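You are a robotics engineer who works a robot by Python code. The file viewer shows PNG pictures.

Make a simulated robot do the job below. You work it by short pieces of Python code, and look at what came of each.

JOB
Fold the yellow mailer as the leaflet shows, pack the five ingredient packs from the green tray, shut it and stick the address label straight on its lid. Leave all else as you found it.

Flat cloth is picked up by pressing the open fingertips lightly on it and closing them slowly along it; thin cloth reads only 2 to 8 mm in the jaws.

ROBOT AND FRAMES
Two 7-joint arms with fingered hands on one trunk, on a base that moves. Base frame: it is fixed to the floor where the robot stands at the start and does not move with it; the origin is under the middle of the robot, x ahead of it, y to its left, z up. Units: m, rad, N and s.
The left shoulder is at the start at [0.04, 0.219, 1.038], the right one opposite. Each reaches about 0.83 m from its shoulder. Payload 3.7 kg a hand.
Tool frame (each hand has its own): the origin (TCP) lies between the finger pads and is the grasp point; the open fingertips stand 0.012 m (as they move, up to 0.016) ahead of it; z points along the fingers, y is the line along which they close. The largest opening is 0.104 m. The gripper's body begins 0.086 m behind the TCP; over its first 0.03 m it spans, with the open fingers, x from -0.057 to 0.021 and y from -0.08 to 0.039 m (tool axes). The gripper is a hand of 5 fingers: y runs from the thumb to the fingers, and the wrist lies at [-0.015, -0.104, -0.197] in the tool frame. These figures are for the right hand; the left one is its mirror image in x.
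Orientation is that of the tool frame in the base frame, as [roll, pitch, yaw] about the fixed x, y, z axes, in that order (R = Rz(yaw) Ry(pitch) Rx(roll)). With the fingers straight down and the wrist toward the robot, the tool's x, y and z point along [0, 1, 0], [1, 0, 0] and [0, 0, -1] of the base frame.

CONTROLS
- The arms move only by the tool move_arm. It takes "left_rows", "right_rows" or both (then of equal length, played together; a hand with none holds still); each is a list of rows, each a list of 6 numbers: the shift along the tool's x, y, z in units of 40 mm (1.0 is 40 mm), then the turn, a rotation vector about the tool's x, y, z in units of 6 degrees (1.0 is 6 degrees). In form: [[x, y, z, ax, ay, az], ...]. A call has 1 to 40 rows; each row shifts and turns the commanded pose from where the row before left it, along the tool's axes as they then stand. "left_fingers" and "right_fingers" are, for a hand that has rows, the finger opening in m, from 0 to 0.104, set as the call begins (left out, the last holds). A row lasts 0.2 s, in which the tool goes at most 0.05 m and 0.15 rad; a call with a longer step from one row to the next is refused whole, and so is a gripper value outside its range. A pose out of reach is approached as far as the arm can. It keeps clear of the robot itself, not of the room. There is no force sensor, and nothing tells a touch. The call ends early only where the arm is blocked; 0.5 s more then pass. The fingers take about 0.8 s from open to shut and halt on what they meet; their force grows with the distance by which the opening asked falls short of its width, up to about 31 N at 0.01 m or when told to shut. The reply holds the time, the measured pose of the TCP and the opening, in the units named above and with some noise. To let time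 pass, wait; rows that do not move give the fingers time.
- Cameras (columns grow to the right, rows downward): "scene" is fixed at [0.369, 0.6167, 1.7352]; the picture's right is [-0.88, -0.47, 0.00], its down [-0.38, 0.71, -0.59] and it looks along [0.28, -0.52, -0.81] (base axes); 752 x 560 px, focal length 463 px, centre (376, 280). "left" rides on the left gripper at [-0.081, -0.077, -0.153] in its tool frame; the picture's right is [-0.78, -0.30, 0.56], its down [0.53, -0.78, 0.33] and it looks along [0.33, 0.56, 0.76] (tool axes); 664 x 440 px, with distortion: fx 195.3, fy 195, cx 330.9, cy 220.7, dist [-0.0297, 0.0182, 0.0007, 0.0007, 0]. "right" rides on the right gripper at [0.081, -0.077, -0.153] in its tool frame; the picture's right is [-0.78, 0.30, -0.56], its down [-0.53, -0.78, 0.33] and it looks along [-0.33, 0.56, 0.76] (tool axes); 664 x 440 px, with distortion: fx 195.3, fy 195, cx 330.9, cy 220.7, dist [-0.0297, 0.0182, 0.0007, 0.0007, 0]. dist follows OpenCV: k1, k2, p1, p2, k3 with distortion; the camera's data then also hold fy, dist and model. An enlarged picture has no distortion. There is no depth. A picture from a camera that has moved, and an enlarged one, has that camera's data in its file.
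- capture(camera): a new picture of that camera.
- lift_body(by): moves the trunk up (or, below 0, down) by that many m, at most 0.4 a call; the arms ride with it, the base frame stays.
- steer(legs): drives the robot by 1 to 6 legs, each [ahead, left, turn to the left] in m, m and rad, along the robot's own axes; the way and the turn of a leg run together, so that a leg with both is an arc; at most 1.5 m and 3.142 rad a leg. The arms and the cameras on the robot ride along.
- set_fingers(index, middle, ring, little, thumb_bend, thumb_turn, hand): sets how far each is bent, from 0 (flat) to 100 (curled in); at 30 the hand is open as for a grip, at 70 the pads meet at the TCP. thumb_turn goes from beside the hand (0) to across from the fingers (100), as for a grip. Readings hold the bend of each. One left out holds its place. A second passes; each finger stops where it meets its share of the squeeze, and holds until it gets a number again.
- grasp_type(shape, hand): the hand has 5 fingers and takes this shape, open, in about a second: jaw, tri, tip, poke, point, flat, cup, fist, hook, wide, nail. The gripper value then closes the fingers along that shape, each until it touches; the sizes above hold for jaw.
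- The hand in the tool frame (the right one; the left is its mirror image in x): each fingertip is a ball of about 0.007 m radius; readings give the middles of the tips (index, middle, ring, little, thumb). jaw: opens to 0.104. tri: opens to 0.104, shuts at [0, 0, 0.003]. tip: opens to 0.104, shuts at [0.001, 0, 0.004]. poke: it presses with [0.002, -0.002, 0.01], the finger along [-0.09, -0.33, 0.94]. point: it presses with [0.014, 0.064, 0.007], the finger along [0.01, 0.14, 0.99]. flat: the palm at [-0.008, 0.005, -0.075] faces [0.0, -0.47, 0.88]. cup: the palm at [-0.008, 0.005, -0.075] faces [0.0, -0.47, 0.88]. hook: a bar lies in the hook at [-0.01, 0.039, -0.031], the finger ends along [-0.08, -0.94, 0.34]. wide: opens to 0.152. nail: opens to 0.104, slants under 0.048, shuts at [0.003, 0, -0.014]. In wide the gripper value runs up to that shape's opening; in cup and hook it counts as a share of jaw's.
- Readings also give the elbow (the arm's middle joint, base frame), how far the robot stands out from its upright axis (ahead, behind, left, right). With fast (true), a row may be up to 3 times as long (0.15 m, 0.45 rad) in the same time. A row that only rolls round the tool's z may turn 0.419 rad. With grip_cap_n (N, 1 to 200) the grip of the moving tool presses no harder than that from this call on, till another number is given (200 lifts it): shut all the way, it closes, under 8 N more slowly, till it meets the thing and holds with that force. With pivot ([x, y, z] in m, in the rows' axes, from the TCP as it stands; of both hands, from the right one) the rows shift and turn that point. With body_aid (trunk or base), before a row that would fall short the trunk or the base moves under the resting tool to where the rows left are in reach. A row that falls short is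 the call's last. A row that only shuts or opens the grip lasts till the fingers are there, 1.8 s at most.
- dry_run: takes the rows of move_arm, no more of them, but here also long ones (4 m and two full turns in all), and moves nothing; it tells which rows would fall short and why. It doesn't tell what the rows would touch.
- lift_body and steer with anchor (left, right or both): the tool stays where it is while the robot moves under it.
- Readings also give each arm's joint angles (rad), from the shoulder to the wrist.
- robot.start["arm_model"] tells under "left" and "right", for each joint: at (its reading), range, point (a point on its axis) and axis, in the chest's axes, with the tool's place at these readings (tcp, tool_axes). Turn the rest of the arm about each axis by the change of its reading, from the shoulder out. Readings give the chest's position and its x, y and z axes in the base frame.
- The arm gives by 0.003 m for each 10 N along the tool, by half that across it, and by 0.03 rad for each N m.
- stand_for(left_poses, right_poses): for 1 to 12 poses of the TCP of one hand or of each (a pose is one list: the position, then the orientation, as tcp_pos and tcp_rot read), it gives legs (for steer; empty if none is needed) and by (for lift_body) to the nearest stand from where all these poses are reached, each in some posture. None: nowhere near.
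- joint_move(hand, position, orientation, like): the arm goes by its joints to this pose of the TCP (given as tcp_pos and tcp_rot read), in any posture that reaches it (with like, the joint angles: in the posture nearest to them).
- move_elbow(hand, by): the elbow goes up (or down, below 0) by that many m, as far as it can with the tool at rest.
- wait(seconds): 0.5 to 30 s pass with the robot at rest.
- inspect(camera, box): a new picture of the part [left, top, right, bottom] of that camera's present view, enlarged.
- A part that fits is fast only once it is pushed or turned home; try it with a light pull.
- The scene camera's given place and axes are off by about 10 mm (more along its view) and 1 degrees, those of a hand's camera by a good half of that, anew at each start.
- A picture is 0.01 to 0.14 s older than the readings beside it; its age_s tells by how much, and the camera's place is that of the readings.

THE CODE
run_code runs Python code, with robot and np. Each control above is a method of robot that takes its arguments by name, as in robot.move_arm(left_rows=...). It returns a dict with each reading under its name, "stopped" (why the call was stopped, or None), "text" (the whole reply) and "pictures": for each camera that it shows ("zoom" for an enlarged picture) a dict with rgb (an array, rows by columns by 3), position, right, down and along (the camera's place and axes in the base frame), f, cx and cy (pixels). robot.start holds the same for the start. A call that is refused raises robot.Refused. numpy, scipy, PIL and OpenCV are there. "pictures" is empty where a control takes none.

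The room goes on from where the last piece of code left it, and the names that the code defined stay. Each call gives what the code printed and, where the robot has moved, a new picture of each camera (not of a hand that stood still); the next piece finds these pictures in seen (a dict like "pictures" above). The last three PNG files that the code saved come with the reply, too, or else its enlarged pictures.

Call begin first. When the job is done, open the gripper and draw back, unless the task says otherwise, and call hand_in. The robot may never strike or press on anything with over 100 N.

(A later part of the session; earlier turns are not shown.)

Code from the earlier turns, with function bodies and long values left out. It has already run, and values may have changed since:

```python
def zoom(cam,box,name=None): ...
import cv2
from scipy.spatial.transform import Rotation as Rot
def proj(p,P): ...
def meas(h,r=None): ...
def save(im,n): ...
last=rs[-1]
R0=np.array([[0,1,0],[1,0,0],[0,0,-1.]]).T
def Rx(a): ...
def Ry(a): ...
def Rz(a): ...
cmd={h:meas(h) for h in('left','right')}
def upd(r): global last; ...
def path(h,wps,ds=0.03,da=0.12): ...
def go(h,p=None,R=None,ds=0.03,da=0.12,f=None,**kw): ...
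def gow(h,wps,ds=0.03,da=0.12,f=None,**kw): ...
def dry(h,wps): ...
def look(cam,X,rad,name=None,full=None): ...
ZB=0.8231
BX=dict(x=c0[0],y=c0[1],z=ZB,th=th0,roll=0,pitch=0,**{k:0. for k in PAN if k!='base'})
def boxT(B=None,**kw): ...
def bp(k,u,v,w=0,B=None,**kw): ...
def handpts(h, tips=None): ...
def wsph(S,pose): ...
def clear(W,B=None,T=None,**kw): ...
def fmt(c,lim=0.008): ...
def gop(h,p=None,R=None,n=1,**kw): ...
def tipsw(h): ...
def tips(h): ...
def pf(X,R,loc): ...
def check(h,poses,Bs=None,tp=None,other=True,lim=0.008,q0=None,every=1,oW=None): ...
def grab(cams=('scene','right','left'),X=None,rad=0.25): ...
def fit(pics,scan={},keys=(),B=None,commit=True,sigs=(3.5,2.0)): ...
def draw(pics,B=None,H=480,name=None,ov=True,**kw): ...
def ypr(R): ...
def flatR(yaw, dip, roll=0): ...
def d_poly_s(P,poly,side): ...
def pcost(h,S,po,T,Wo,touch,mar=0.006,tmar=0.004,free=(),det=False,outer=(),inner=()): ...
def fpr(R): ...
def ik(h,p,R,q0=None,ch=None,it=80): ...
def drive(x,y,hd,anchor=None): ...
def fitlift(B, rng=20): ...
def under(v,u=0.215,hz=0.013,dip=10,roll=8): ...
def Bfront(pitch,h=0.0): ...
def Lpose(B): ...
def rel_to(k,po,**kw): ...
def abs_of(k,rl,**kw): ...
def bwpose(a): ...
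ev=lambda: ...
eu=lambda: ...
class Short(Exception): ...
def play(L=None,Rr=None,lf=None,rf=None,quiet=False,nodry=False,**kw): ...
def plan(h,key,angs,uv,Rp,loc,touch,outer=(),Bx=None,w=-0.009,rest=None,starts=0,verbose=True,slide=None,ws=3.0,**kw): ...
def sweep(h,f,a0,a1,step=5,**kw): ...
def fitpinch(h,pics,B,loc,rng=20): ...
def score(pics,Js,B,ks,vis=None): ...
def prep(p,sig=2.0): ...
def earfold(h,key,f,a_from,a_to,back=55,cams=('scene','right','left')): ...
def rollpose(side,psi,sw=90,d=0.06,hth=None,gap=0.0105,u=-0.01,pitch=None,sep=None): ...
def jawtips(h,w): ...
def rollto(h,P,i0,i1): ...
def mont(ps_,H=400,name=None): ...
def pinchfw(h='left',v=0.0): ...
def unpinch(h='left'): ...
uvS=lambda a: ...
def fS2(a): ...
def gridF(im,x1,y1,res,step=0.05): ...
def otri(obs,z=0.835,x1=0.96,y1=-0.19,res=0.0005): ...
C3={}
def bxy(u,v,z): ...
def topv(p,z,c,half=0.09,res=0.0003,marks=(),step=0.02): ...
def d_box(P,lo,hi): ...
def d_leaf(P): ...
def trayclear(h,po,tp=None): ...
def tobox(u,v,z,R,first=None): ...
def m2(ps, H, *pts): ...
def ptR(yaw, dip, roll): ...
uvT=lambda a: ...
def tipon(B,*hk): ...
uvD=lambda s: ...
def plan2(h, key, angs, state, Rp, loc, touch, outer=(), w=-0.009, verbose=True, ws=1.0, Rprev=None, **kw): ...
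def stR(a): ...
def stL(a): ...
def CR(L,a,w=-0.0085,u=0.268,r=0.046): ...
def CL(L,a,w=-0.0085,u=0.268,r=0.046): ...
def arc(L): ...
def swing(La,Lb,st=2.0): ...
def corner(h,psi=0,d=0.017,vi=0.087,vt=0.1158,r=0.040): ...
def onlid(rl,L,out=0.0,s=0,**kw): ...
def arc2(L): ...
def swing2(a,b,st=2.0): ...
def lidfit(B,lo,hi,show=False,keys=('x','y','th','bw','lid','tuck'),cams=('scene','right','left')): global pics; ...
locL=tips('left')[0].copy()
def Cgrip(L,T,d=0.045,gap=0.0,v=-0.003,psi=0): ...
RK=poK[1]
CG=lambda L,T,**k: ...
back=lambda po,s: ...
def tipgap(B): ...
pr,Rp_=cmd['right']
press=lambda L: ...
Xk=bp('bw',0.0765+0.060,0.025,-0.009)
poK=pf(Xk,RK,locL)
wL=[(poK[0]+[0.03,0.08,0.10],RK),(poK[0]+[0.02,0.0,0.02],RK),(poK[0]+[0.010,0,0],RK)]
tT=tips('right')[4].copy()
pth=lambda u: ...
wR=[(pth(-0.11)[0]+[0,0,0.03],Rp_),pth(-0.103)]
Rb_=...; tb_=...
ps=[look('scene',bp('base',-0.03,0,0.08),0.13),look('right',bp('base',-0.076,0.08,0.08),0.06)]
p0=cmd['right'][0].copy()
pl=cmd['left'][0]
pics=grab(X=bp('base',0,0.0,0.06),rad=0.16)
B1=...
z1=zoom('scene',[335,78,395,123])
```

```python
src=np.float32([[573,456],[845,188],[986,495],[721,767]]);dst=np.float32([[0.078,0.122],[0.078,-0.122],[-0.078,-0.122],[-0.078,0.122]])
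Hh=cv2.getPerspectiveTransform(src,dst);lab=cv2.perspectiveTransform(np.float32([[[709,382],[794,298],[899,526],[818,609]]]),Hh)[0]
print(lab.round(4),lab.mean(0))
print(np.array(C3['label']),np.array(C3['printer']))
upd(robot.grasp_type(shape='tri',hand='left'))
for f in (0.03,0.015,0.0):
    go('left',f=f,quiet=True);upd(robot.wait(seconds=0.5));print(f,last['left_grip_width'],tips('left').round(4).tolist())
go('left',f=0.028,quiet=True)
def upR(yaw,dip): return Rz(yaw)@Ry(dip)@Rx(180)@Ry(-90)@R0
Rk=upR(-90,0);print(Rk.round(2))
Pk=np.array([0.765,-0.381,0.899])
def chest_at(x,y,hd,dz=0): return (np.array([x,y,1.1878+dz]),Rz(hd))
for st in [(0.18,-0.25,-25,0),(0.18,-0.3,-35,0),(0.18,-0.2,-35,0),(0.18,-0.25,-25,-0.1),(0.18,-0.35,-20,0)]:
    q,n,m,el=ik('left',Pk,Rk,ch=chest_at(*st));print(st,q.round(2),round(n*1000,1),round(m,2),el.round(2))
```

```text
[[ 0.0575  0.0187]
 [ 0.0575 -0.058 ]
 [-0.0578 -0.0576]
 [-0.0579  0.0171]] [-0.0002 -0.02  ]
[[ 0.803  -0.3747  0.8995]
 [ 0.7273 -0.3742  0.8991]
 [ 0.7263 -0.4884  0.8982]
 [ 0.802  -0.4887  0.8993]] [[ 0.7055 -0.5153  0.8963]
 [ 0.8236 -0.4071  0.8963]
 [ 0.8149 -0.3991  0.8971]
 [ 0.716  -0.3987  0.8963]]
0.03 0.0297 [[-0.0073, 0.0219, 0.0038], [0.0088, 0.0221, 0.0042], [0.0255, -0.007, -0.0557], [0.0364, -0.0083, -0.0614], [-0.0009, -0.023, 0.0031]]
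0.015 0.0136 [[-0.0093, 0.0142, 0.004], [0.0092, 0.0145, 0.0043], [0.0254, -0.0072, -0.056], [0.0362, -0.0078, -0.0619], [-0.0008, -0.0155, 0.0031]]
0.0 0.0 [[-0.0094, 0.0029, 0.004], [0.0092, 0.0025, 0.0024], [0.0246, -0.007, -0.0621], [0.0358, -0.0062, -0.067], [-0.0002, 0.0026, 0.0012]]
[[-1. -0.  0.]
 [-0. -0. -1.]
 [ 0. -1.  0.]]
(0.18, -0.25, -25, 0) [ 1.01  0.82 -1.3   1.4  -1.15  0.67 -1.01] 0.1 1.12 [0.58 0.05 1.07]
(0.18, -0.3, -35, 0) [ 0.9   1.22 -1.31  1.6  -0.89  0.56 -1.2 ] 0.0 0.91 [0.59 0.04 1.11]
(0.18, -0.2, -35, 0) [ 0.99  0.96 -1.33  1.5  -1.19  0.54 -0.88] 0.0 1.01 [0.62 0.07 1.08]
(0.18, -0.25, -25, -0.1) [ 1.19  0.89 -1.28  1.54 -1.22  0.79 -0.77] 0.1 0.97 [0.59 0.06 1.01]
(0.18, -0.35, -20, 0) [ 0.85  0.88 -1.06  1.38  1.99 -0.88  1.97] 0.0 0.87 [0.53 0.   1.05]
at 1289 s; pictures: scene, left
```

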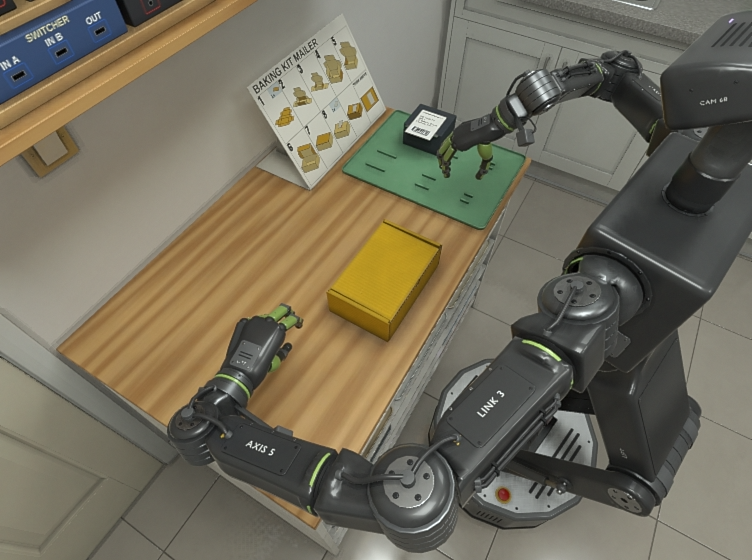

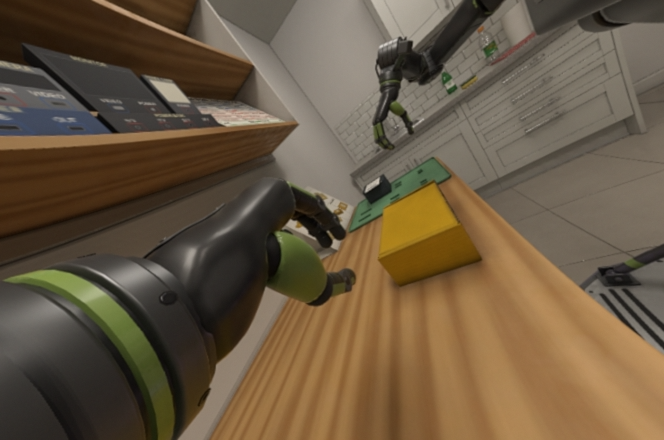

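```python
go('left',np.array([0.66,0.38,1.05]))
drive(0.175,-0.22,-14);drive(0.175,-0.22,-30)
print(meas('left')[0],fpr(meas('left')[1]),meas('right')[0])
def RR(yaw,dip,roll): return Rz(yaw)@Ry(dip)@Rx(roll)@Ry(-90)@R0
wL=[(np.array([0.77,-0.13,1.04]),RR(-90,45,-45)),(np.array([0.80,-0.20,1.02]),RR(-90,25,-95)),(np.array([0.78,-0.27,0.97]),RR(-90,10,-145)),(np.array([0.765,-0.30,0.93]),Rk),(np.array([0.765,-0.335,0.901]),Rk)]
check('left',path('left',wL),every=3,lim=0.03)
print(dry('left',wL+[(Pk,Rk)]).split('\n')[0]);print([trayclear('left',w) for w in wL[1:]])
```

```text
left [0.6598 0.3839 1.0527] err mm [-0.2  3.9  2.7] deg [ 0.1 -0.3 -0.1] w 0.027
robot [0.1766, -0.2185, -0.245]
robot [0.174, -0.2262, -0.531]
[ 0.7469 -0.0014  1.0535] [-98.   4.   0.] [ 0.4953 -0.4853  1.03  ]
0 {} [ 0.75  -0.017  1.052] ik 0.0 m 0.57  
3 {} [ 0.758 -0.066  1.047] ik 0.0 m 0.91  
6 {} [ 0.767 -0.114  1.042] ik 0.0 m 0.78  
9 {} [ 0.778 -0.148  1.035] ik 0.0 m 0.68  
12 {} [ 0.789 -0.174  1.028] ik 0.3 m 0.05  
15 {} [ 0.8  -0.2   1.02] ik 0.0 m 0.60  
18 {} [ 0.792 -0.226  1.001] ik 0.0 m 0.61  
21 {} [ 0.785 -0.252  0.982] ik 0.0 m 0.64  
24 {} [ 0.778 -0.275  0.963] ik 0.0 m 0.72  
27 {} [ 0.77  -0.29   0.943] ik 0.0 m 0.82  
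30 {} [ 0.765 -0.318  0.916] ik 0.0 m 0.81  
31 {} [ 0.765 -0.335  0.901] ik 0.0 m 0.81 table:24.2(11) 
left hand would fall short: row 4, 5, 6 (row 4: joint 2, 7 at its end (1 is at the shoulder); short by 0.035 m and 0.454 rad; another posture of the arm reaches the last pose; with body_aid the robot looks for a place from which the rows are in reach)
[{'label': (np.float64(198.8), 1), 'printer': (np.float64(218.9), 1), 'leaflet': (np.float64(183.4), 11)}, {'label': (np.float64(106.4), 1), 'printer': (np.float64(128.4), 1), 'leaflet': (np.float64(177.5), 11)}, {'label': (np.float64(63.1), 1), 'printer': (np.float64(86.2), 1), 'leaflet': (np.float64(160.6), 22)}, {'label': (np.float64(31.9), 1), 'printer': (np.float64(50.7), 1), 'leaflet': (np.float64(145.8), 22)}]
at 1294 s; pictures: scene, right, left
```

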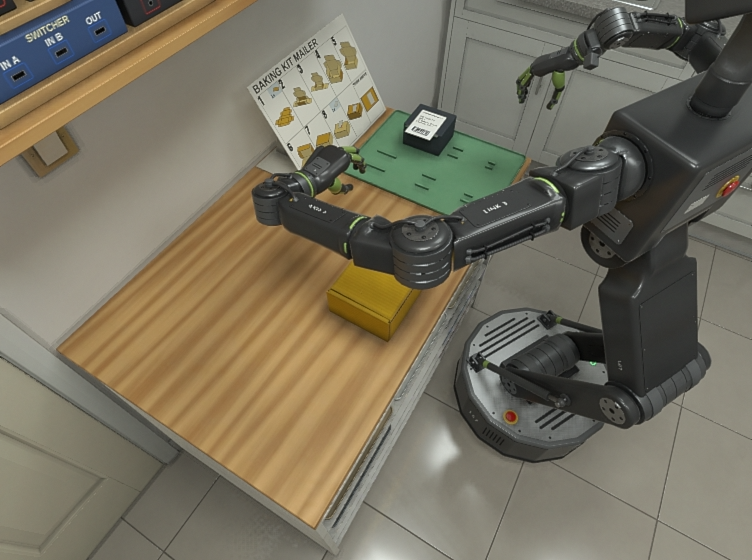

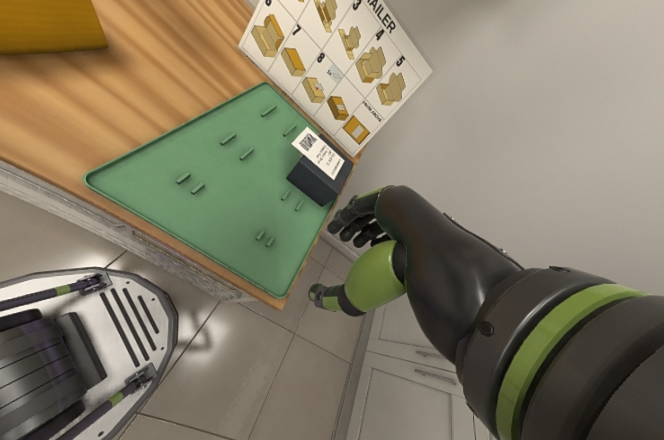

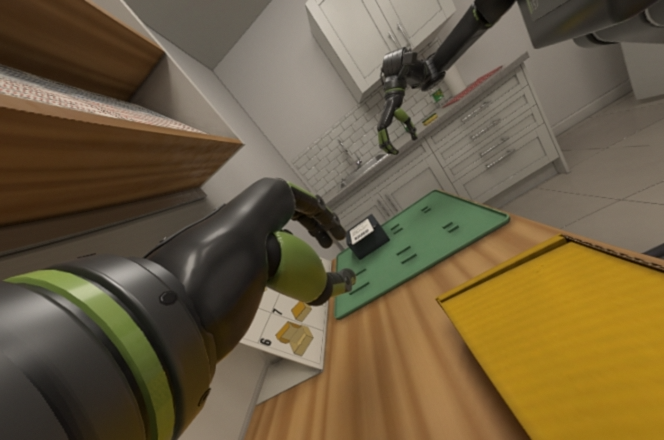

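```python
print(np.round(last['left_joint angles'],2))
wL=[(np.array([0.75,-0.13,1.08]),RR(-90,45,45)),(np.array([0.73,-0.20,1.06]),RR(-90,25,95)),(np.array([0.745,-0.27,0.99]),RR(-90,10,145)),(np.array([0.765,-0.30,0.93]),Rk),(np.array([0.765,-0.335,0.901]),Rk)]
check('left',path('left',wL),every=3,lim=0.04)
t=dry('left',wL+[(Pk,Rk)]).split('\n')[0];print(t);print([trayclear('left',w) for w in wL[1:]])
if 'every row' in t:
    gow('left',wL);print(np.round(last['left_joint angles'],2),last['left_elbow'])
    Xl=np.array([0.765,-0.40,0.899])
    ps=[look('scene',Xl,0.09),look('left',Xl,0.08),look('right',Xl,0.08)];mont(ps,440)
```

```text
[ 1.21  1.57 -1.4   1.15 -0.15  1.57  1.39]
0 {} [ 0.747 -0.023  1.058] ik 0.0 m 0.44  
3 {} [ 0.749 -0.087  1.071] ik 0.0 m 0.42  
6 {} [ 0.748 -0.139  1.078] ik 0.0 m 0.40  
9 {} [ 0.74  -0.165  1.07 ] ik 0.0 m 0.37  
12 {} [ 0.732 -0.191  1.062] ik 0.0 m 0.37  
15 {} [ 0.734 -0.218  1.042] ik 0.0 m 0.46  
18 {} [ 0.739 -0.244  1.016] ik 0.0 m 0.63  
21 {} [ 0.745 -0.27   0.99 ] ik 0.0 m 0.81  
24 {} [ 0.755 -0.285  0.96 ] ik 0.0 m 0.96  
27 {} [ 0.765 -0.3    0.93 ] ik 0.0 m 0.94  
29 {} [ 0.765 -0.335  0.901] ik 0.0 m 1.02 table:24.2(11) 
every row is in reach
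[{'label': (np.float64(222.5), 0), 'printer': (np.float64(241.0), 0), 'leaflet': (np.float64(208.3), 22)}, {'label': (np.float64(116.0), 0), 'printer': (np.float64(136.9), 0), 'leaflet': (np.float64(161.9), 22)}, {'label': (np.float64(63.1), 1), 'printer': (np.float64(86.2), 1), 'leaflet': (np.float64(160.6), 22)}, {'label': (np.float64(31.9), 1), 'printer': (np.float64(50.7), 1), 'leaflet': (np.float64(145.8), 22)}]
left [ 0.7668 -0.3365  0.9007] err mm [ 1.8 -1.5 -0.3] deg [ 0.  -0.1 -0.1] w 0.027
[ 0.88  0.99 -1.18  1.49 -1.14  0.66 -1.03] [0.5823, 0.0906, 1.0833]
at 1301 s; pictures: scene, left, v127.png
```

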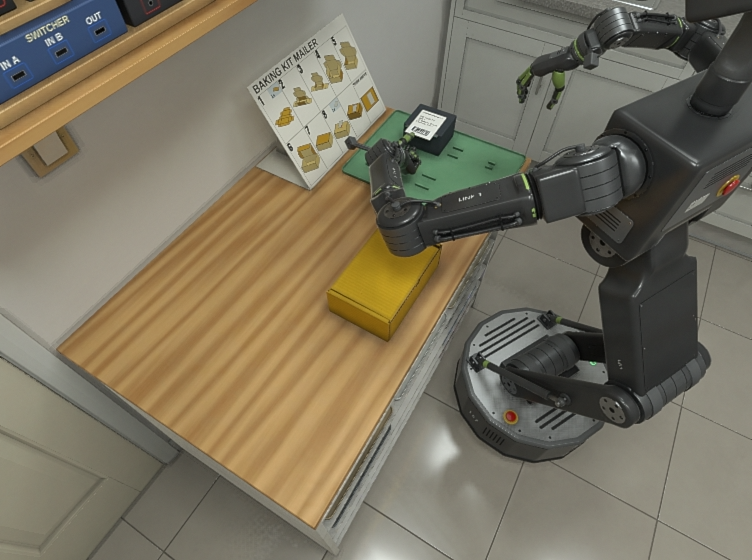

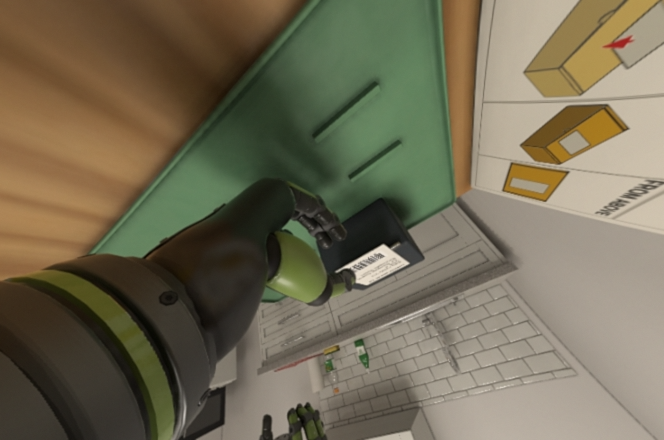

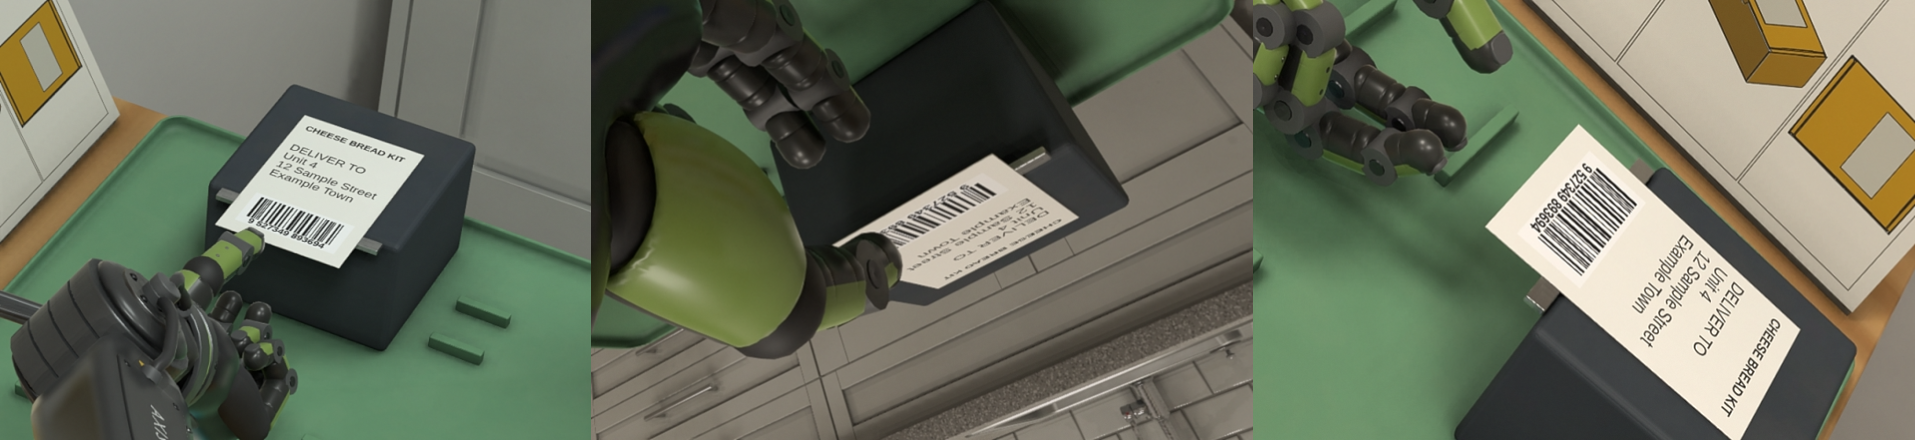

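```python
LC=[m2(ps,440,(216,227),(993,154),(1578,125)),m2(ps,440,(340,268),(833,245),(1486,226)),m2(ps,440,(424,154),(943,288),None),m2(ps,440,(304,116),(1078,218),(1800,329))]
for c in LC: print(c)
print(tipsw('left')[[0,1,4]])
```

```text
(array([ 0.8038, -0.3749,  0.8997]), 1.1)
(array([ 0.7326, -0.3778,  0.897 ]), 5.1)
(array([ 0.7284, -0.4901,  0.9   ]), 0.7)
(array([ 0.8028, -0.4886,  0.9005]), 0.9)
[[ 0.7749 -0.3407  0.8789]
 [ 0.7577 -0.3408  0.8791]
 [ 0.7662 -0.3395  0.9236]]
at 1301 s; pictures: none, as the robot has not moved
```

```python
Rk=upR(-90.2,0)
gop('left',np.array([0.7655,-0.360,0.8992]),Rk,ds=0.012)
go('left',cmd['left'][0]+[0,-0.022,0],Rk,ds=0.008);print(tipsw('left')[[0,1,4]])
go('left',f=0.010,quiet=True);print(tipsw('left')[[0,1,4]])
ps=[look('scene',Xl,0.07),look('left',Xl,0.06),look('right',Xl,0.06)];mont(ps,440)
```

```text
left [ 0.7665 -0.3577  0.8983] err mm [ 1.   2.3 -0.9] deg [ 0.  -0.   0.1] w 0.027
left [ 0.7648 -0.3793  0.8995] err mm [-0.7  2.7  0.3] deg [ 0.  -0.   0.1] w 0.027
[[ 0.7729 -0.3835  0.8777]
 [ 0.7557 -0.3836  0.8779]
 [ 0.7642 -0.3823  0.9224]]
[[ 0.773  -0.3841  0.8856]
 [ 0.7551 -0.3838  0.8848]
 [ 0.7641 -0.3836  0.9123]]
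at 1305 s; pictures: scene, left, v128.png
```

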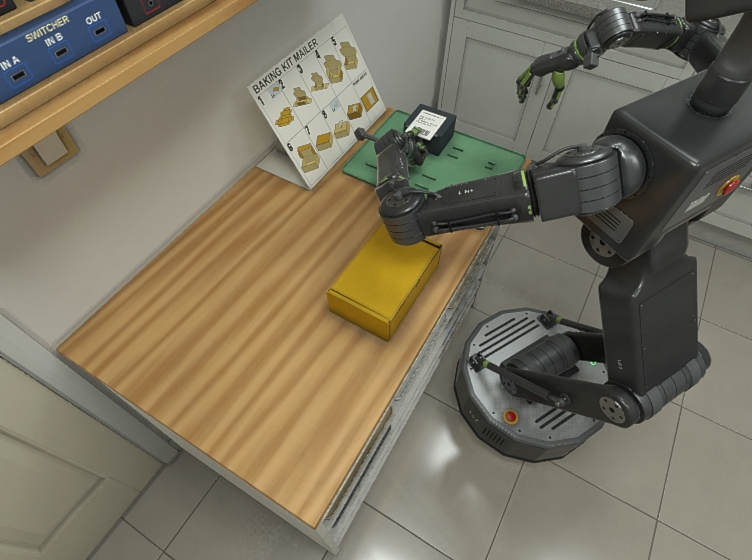

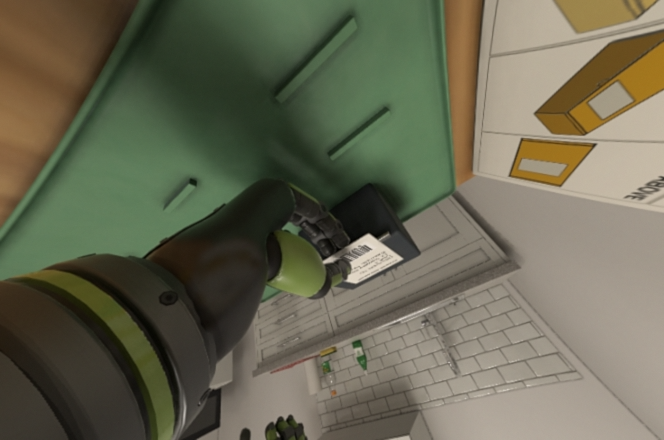

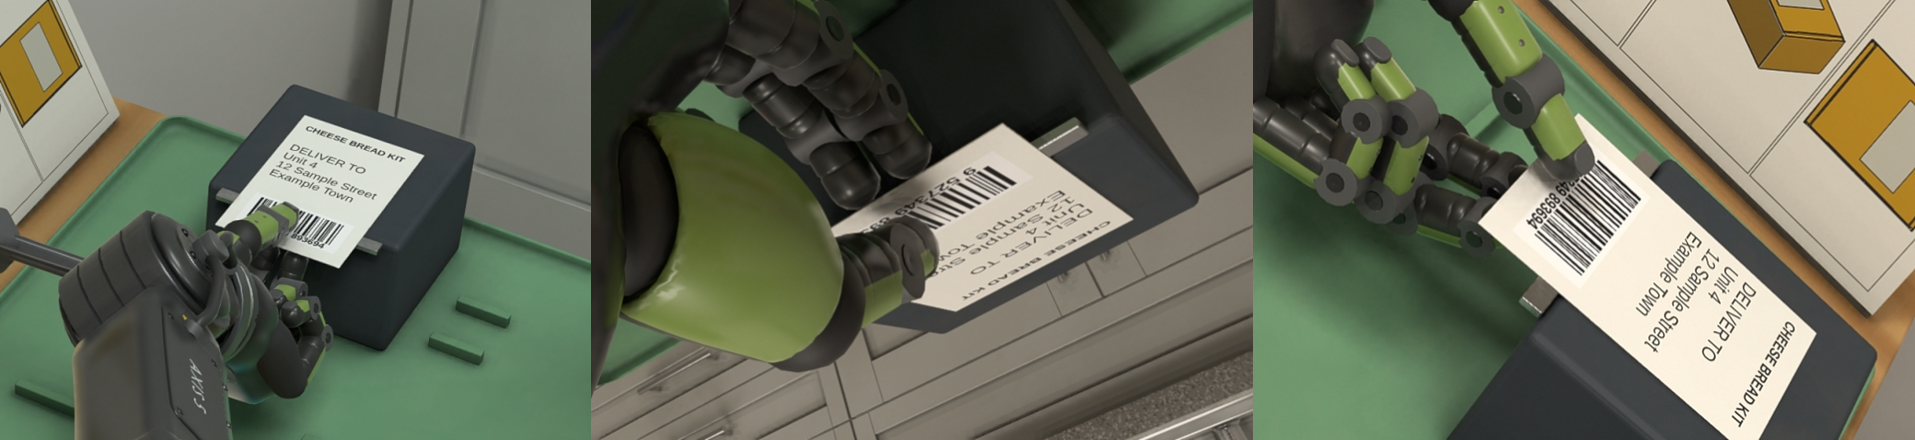

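```python
go('left',cmd['left'][0]+[0.0008,-0.0025,0.0003],Rk)
go('left',f=0.0,grip_cap_n=12);upd(robot.wait(seconds=0.7));print(tipsw('left')[[0,1,4]],last['left_grip_width'])
ps=[look('scene',Xl,0.07),look('left',Xl,0.06),look('right',Xl,0.06)];mont(ps,440)
```

```text
left [ 0.7646 -0.382   0.8989] err mm [-1.7  2.5 -0.6] deg [ 0.  -0.1  0.1] w 0.0093
left [ 0.7634 -0.3828  0.8984] err mm [-2.9  1.7 -1.1] deg [ 0.  -0.1  0.1] w 0.0
[[ 0.7708 -0.3869  0.8925]
 [ 0.7541 -0.3858  0.893 ]
 [ 0.7636 -0.3852  0.9039]] 0.0
at 1307 s; pictures: scene, left, v129.png
```

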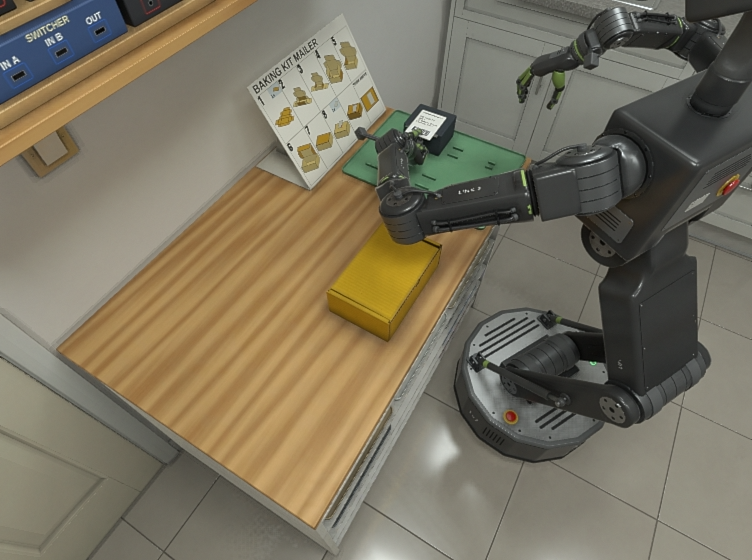

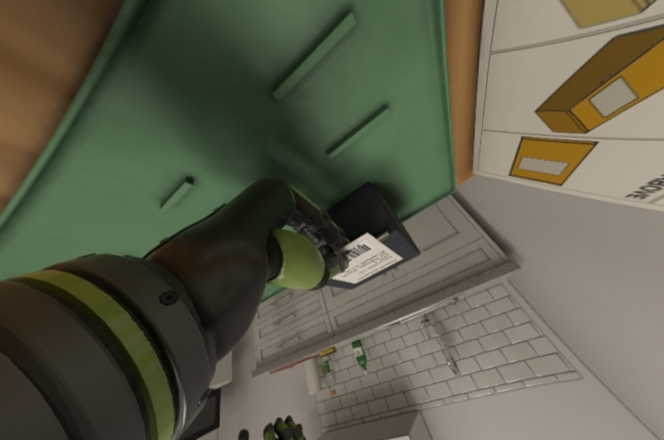

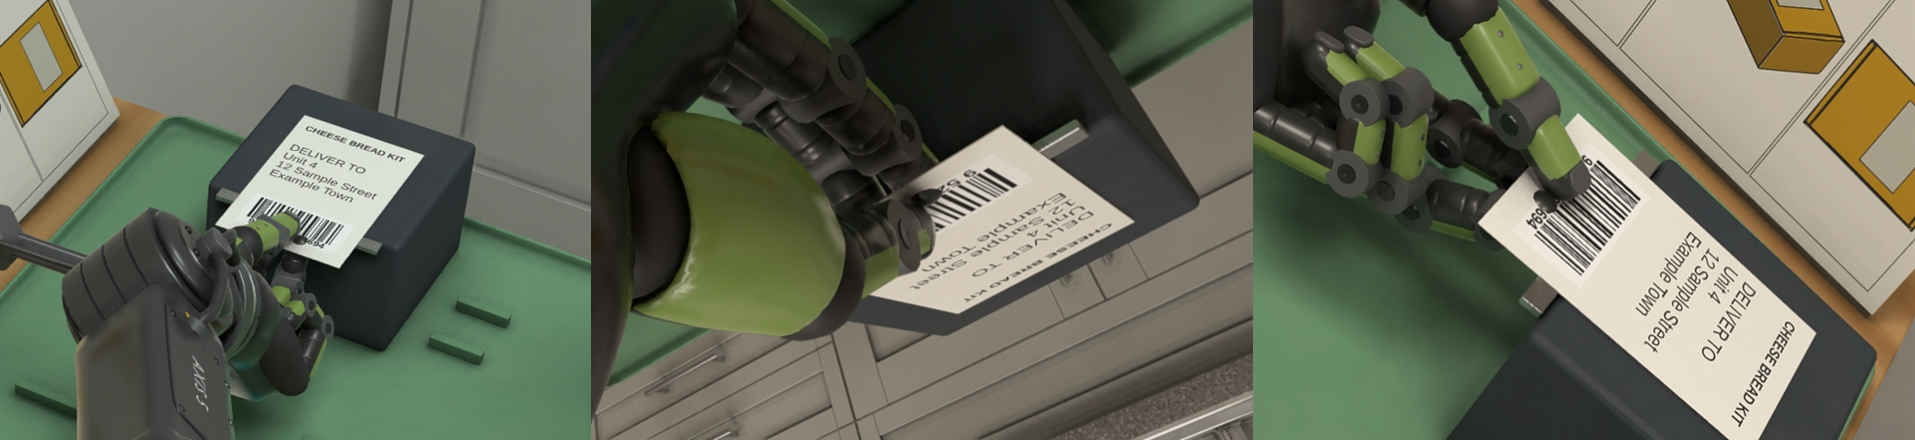

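```python
go('left',cmd['left'][0]+[0,0.012,0.003],Rk,ds=0.003);print(tipsw('left')[[0,1,4]])
ps=[look('scene',Xl,0.07),look('left',Xl,0.06),look('right',Xl,0.06)];mont(ps,440)
```

```text
left [ 0.7658 -0.3702  0.9025] err mm [-0.5  2.3  0. ] deg [ 0.  -0.   0.1] w 0.0
[[ 0.7733 -0.3745  0.8968]
 [ 0.7566 -0.3734  0.8973]
 [ 0.7661 -0.3728  0.9082]]
at 1309 s; pictures: scene, left, v130.png
```

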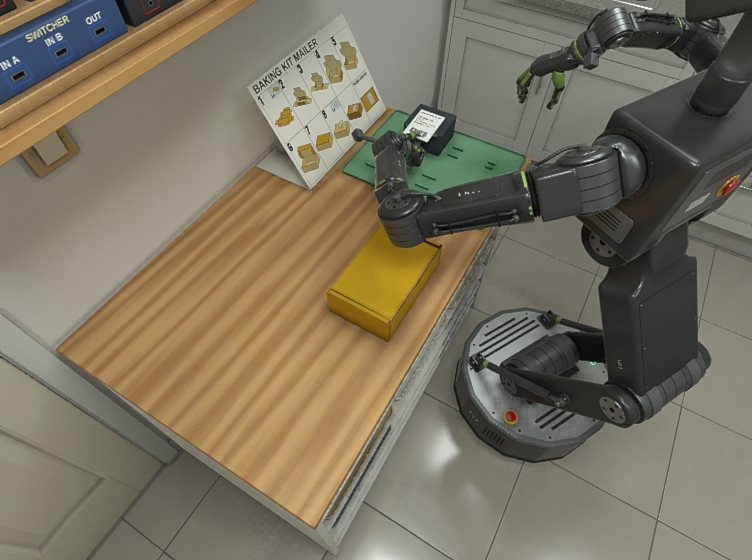

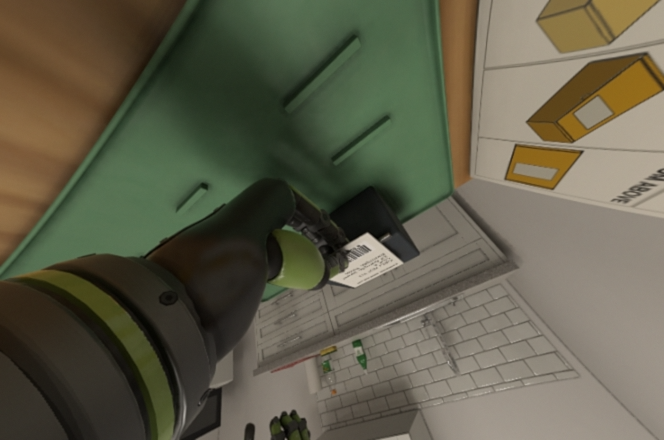

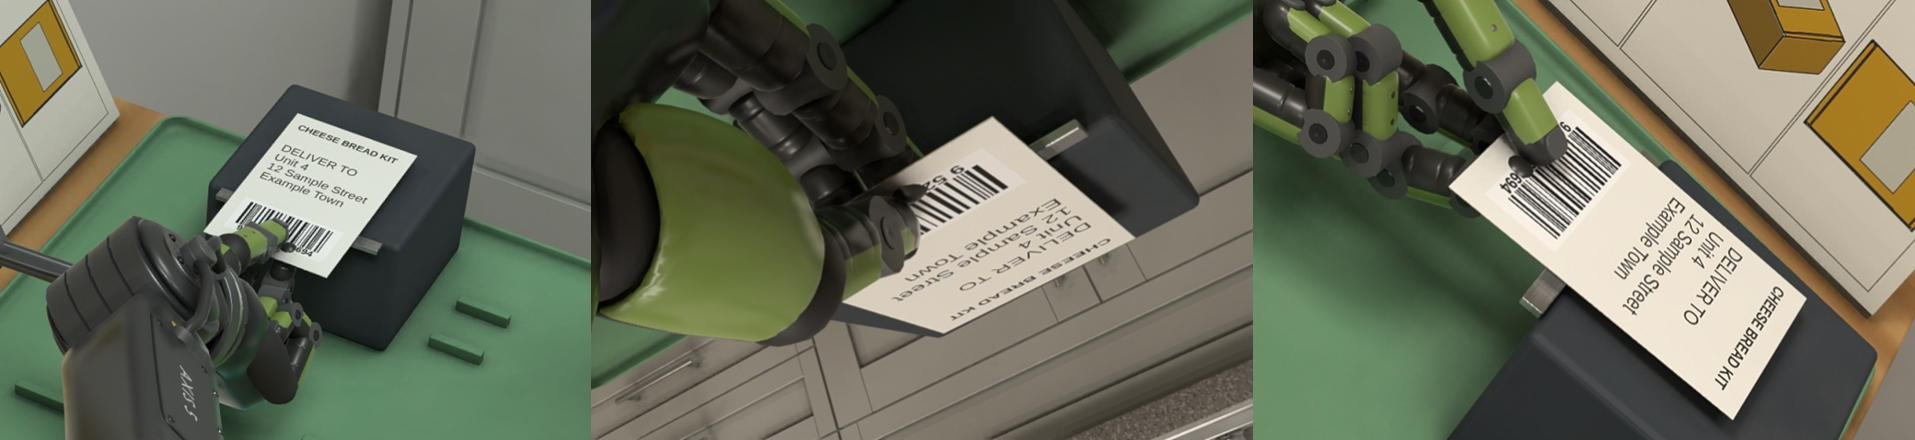

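```python
go('left',np.array([0.765,-0.30,0.95]),Rk,ds=0.012)
upd(robot.wait(seconds=1))
P,R=meas('left');Xl=P+R@[0,0,0.05]
ps=[look('scene',Xl,0.07),look('left',Xl,0.06),look('right',Xl,0.07)];mont(ps,440)
```

```text
left [ 0.7644 -0.2968  0.9492] err mm [-0.6  3.2 -0.8] deg [-0.   0.   0.1] w 0.0
at 1312 s; pictures: scene, left, v131.png
```

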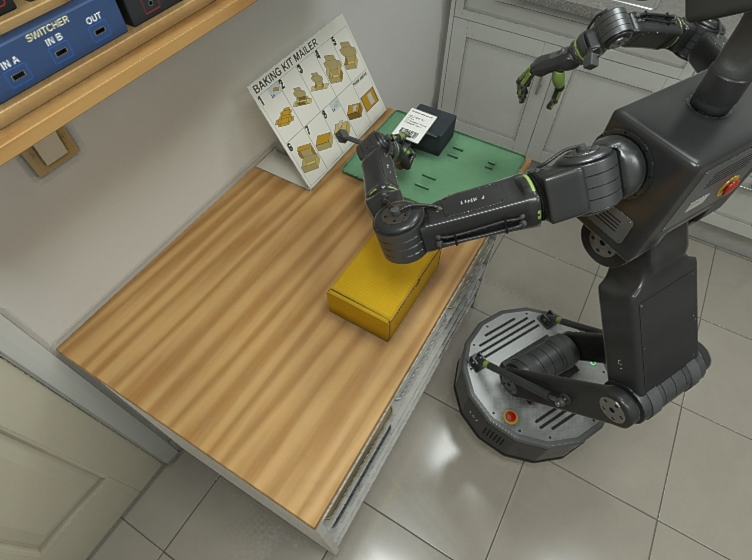

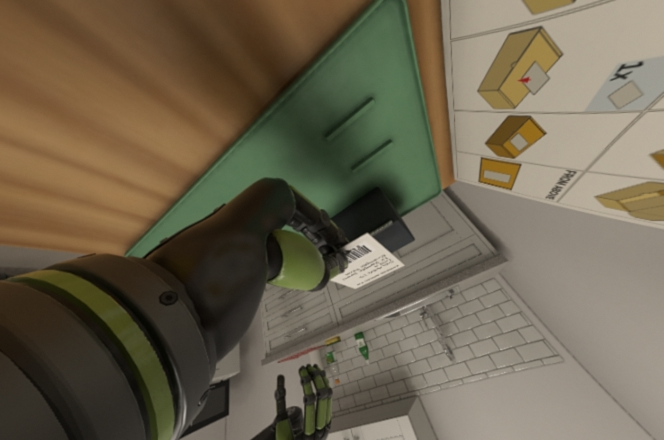

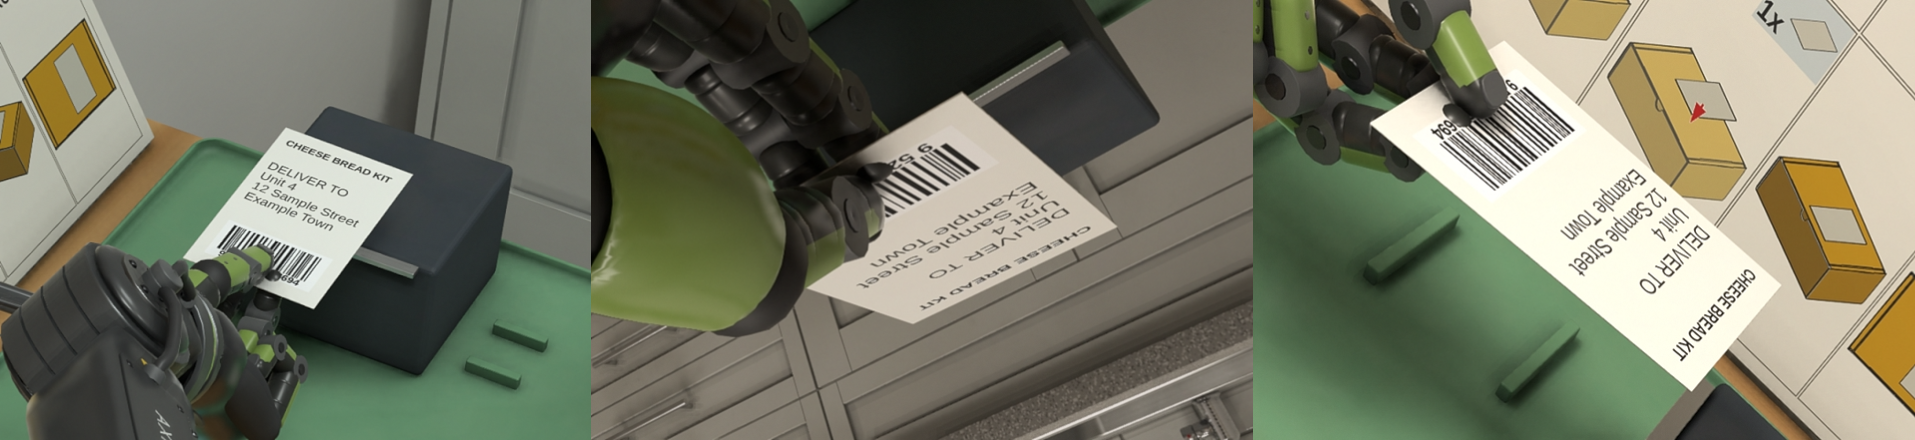

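```python
LC=[m2(ps,440,None,(962,92),(1505,41)),m2(ps,440,(312,308),None,(1371,123)),m2(ps,440,(412,174),(912,323),(1692,391)),m2(ps,440,(286,128),(1117,228),(1780,286))]
for c in LC: print(c,((c[0]-P)@R).round(4))
# label frame: origin centre, x along text-up (away from the hand), y to the left, z up
LM=np.array([[-0.057,0.038,0],[-0.057,-0.038,0],[0.057,-0.038,0],[0.057,0.038,0]])
def kabsch(A,B):
    a,b=A.mean(0),B.mean(0);U,S_,Vt=np.linalg.svd((B-b).T@(A-a));Rm=U@np.diag([1,1,np.linalg.det(U@Vt)])@Vt;return Rm,b-Rm@a
Wc=np.array([c[0] for c in LC]);Rw,tw_=kabsch(LM,Wc);print((LM@Rw.T+tw_-Wc).round(4))
RLab,tLab=R.T@Rw,R.T@(tw_-P);print(RLab.round(3),tLab.round(4),Rot.from_matrix(Rw).as_euler('ZYX',degrees=True))
print(tips('left')[[0,1,4]],((tips('left')[[0,1,4]]-tLab)@RLab).round(4))
BX.update(lid=91.5,bw=90.5,fw=90,tuck=90,z=ZB-0.001)
Tl=boxT()['lid'];print([bp('lid',u,0,-0.0015).round(4) for u in (0.1575,0.233,0.308)])
def labpose(al,gap=0.0,du=0,dv=0,dth=0):
    # label tilted by al about its far edge
    Rw=Rz(BX['th']+dth)@Ry(al);far=bxy(0.057+du,-0.020+dv,ZF+gap);tw=far-Rw@[0.057,0,0]
    Rh=Rw@RLab.T;return (tw-Rh@tLab,Rh)
ZF=0.904
for al in (10,14,18,22,26,30):
    po=labpose(al);print(al,po[0].round(3),fmt(clear(wsph(handpts('left'),po)),0.02))
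```

```text
(array([ 0.8037, -0.2905,  0.9508]), 0.1) [-0.0393 -0.0014 -0.0062]
(array([ 0.7283, -0.2886,  0.9486]), 0.1) [ 0.0361  0.0008 -0.0079]
(array([ 0.7253, -0.4023,  0.9573]), 0.3) [ 0.0389 -0.008   0.1058]
(array([ 0.8003, -0.4036,  0.9594]), 0.3) [-0.0361 -0.01    0.1069]
[[ 0.0002  0.0001 -0.    ]
 [-0.0004  0.0001 -0.    ]
 [-0.0004  0.0002 -0.    ]
 [ 0.0006 -0.0004  0.0001]]
[[ 0.025 -0.999  0.026]
 [-0.076 -0.028 -0.997]
 [ 0.997  0.023 -0.077]] [-0.0001 -0.0046  0.0496] [-91.533   -4.3627   1.6565]
[[-0.0079  0.0038  0.004 ]
 [ 0.0092  0.0052  0.0032]
 [ 0.001  -0.0059  0.0024]] [[-0.0463  0.0065 -0.0051]
 [-0.0468 -0.0106 -0.006 ]
 [-0.047  -0.0021  0.0049]]
[array([0.7025, 0.0684, 0.9046]), array([0.6271, 0.0712, 0.902 ]), array([0.5522, 0.0738, 0.8993])]
10 [0.578 0.052 0.922] fw:-7.7(11) lid:-4.6(11) tuck:-5.1(11)
14 [0.579 0.052 0.929] fw:-3.2(11) lid:2.3(11) tuck:2.9(11)
18 [0.581 0.051 0.936] fw:6.1(11) lid:11.2(11) tuck:12.0(11)
22 [0.584 0.051 0.943] fw:14.5(11) lid:20.0(11)
26 [0.587 0.051 0.95 ] 
30 [0.59  0.051 0.957]
at 1312 s; pictures: none, as the robot has not moved
```

```python
go('left',np.array([0.755,-0.27,1.03]),Rk,ds=0.02)
X,Y,H_=last['robot x, y, heading'];Hd=np.degrees(H_)
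go('right',np.array([X,Y,0])+Rz(Hd)@np.array([0.46,-0.30,1.04]),Rz(Hd+50)@R0)
upd(robot.grasp_type(shape='tip',hand='right'));go('right',f=0.04)
drive(0.135,0.0,Hd);drive(0.135,0.0,11)
print(meas('left')[0],meas('right')[0],last['left_grip_width'])
hov=labpose(21,gap=0.03)
wL=[(hov[0]+[0,0.10,0.05],Rz(-20)@hov[1]),(hov[0]+[0,0,0.02],hov[1]),hov]
check('left',path('left',wL),every=3,lim=0.03);print(dry('left',wL+[labpose(21)]).split('\n')[0])
```

```text
left [ 0.7564 -0.2686  1.0308] err mm [1.4 1.4 0.8] deg [ 0.1 -0.1  0.2] w 0.0
right [ 0.4187 -0.7195  1.0431] err mm [ 0.1 -1.7  3.1] deg [ 0.1 -0.2 -0. ] w 0.054
right [ 0.4189 -0.7194  1.0432] err mm [ 0.3 -1.6  3.2] deg [ 0.1 -0.2 -0. ] w 0.0387
robot [0.1345, 0.0028, -0.533]
robot [0.1326, 0.0009, 0.204]
[0.5956 0.3559 1.03  ] [ 0.6469 -0.2046  1.0431] 0.0
0 {} [0.594 0.327 1.029] ik 0.0 m 0.64  
3 {} [0.588 0.239 1.025] ik 0.0 m 0.38  
6 {} [0.583 0.151 1.022] ik 0.0 m 0.37  
9 {} [0.583 0.076 0.999] ik 0.0 m 0.47  
11 {} [0.583 0.051 0.972] ik 0.0 m 0.55  
every row is in reach
at 1324 s; pictures: scene, right, left
```

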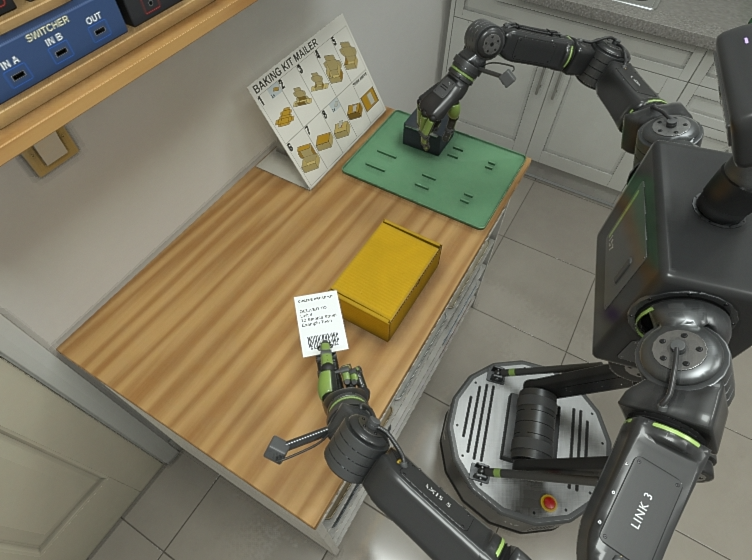

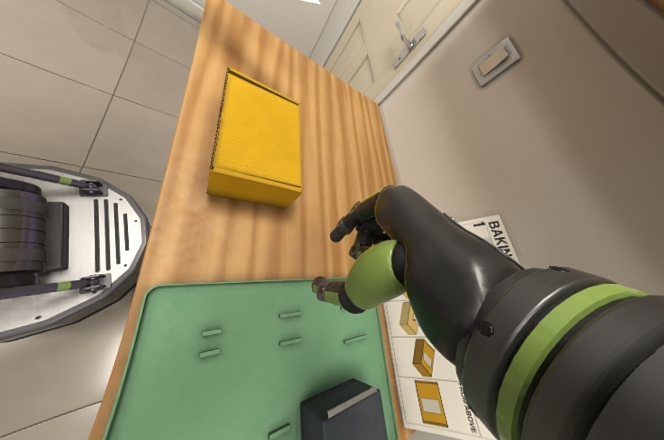

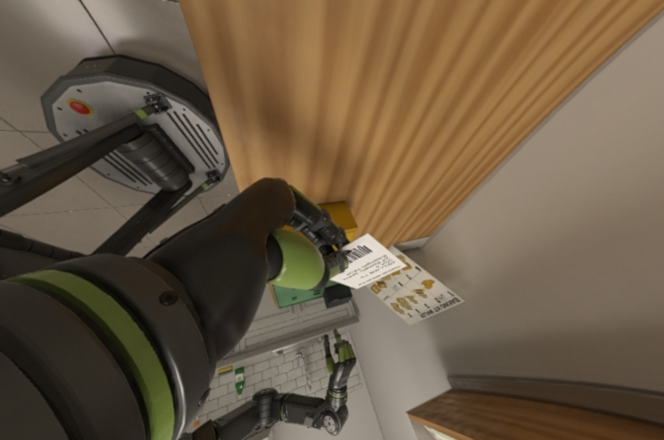

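```python
Rpin=Rz(BX['th']+90)@R0
gop('right',np.array([0.70,-0.04,0.99]),Rpin)
upd(robot.wait(seconds=0.5))
ps=[look('scene',bxy(0,0,0.90),0.14),look('right',bxy(0,0,0.90),0.135)]
def boxv(p,zf,half=(0.09,0.135),res=0.0003,lab=None):
    U,V=np.meshgrid(half[0]-np.arange(int(2*half[0]/res))*res,half[1]-np.arange(int(2*half[1]/res))*res,indexing='ij')
    Pw=np.array([BX['x'],BX['y'],0])+U[...,None]*eu()+V[...,None]*ev();Pw[...,2]=zf(U)
    uv=proj(p,Pw.reshape(-1,3)).reshape(*U.shape,2).astype(np.float32)
    im=cv2.remap(np.ascontiguousarray(p['rgb']),uv[...,0],uv[...,1],cv2.INTER_LINEAR)
    px=lambda u,v:(int(round((half[1]-v)/res)),int(round((half[0]-u)/res)))
    for u in np.arange(-0.075,0.076,0.0075):
        for v in (-0.122,0.122,-0.110,0.110): cv2.circle(im,px(u,v),1,(255,0,0),-1)
    for v in np.arange(-0.11,0.111,0.01):
        for u in (-0.078,0.078): cv2.circle(im,px(u,v),1,(255,0,0),-1)
    if lab:
        for u in np.linspace(-0.057,0.057,13):
            for v in (-0.058,0.018): cv2.circle(im,px(u,v),1,(0,0,255),-1)
        for v in np.linspace(-0.058,0.018,9):
            for u in (-0.057,0.057): cv2.circle(im,px(u,v),1,(0,0,255),-1)
    return im
save(np.hstack([boxv(p,lambda U:0.9045+0*U) for p in ps]),'a.png')
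```

```text
right [ 0.7014 -0.0416  0.9898] err mm [ 1.4 -1.6 -0.2] deg [ 0.1 -0.1 -0. ] w 0.0387
at 1328 s; pictures: scene, right, left, a.png
```

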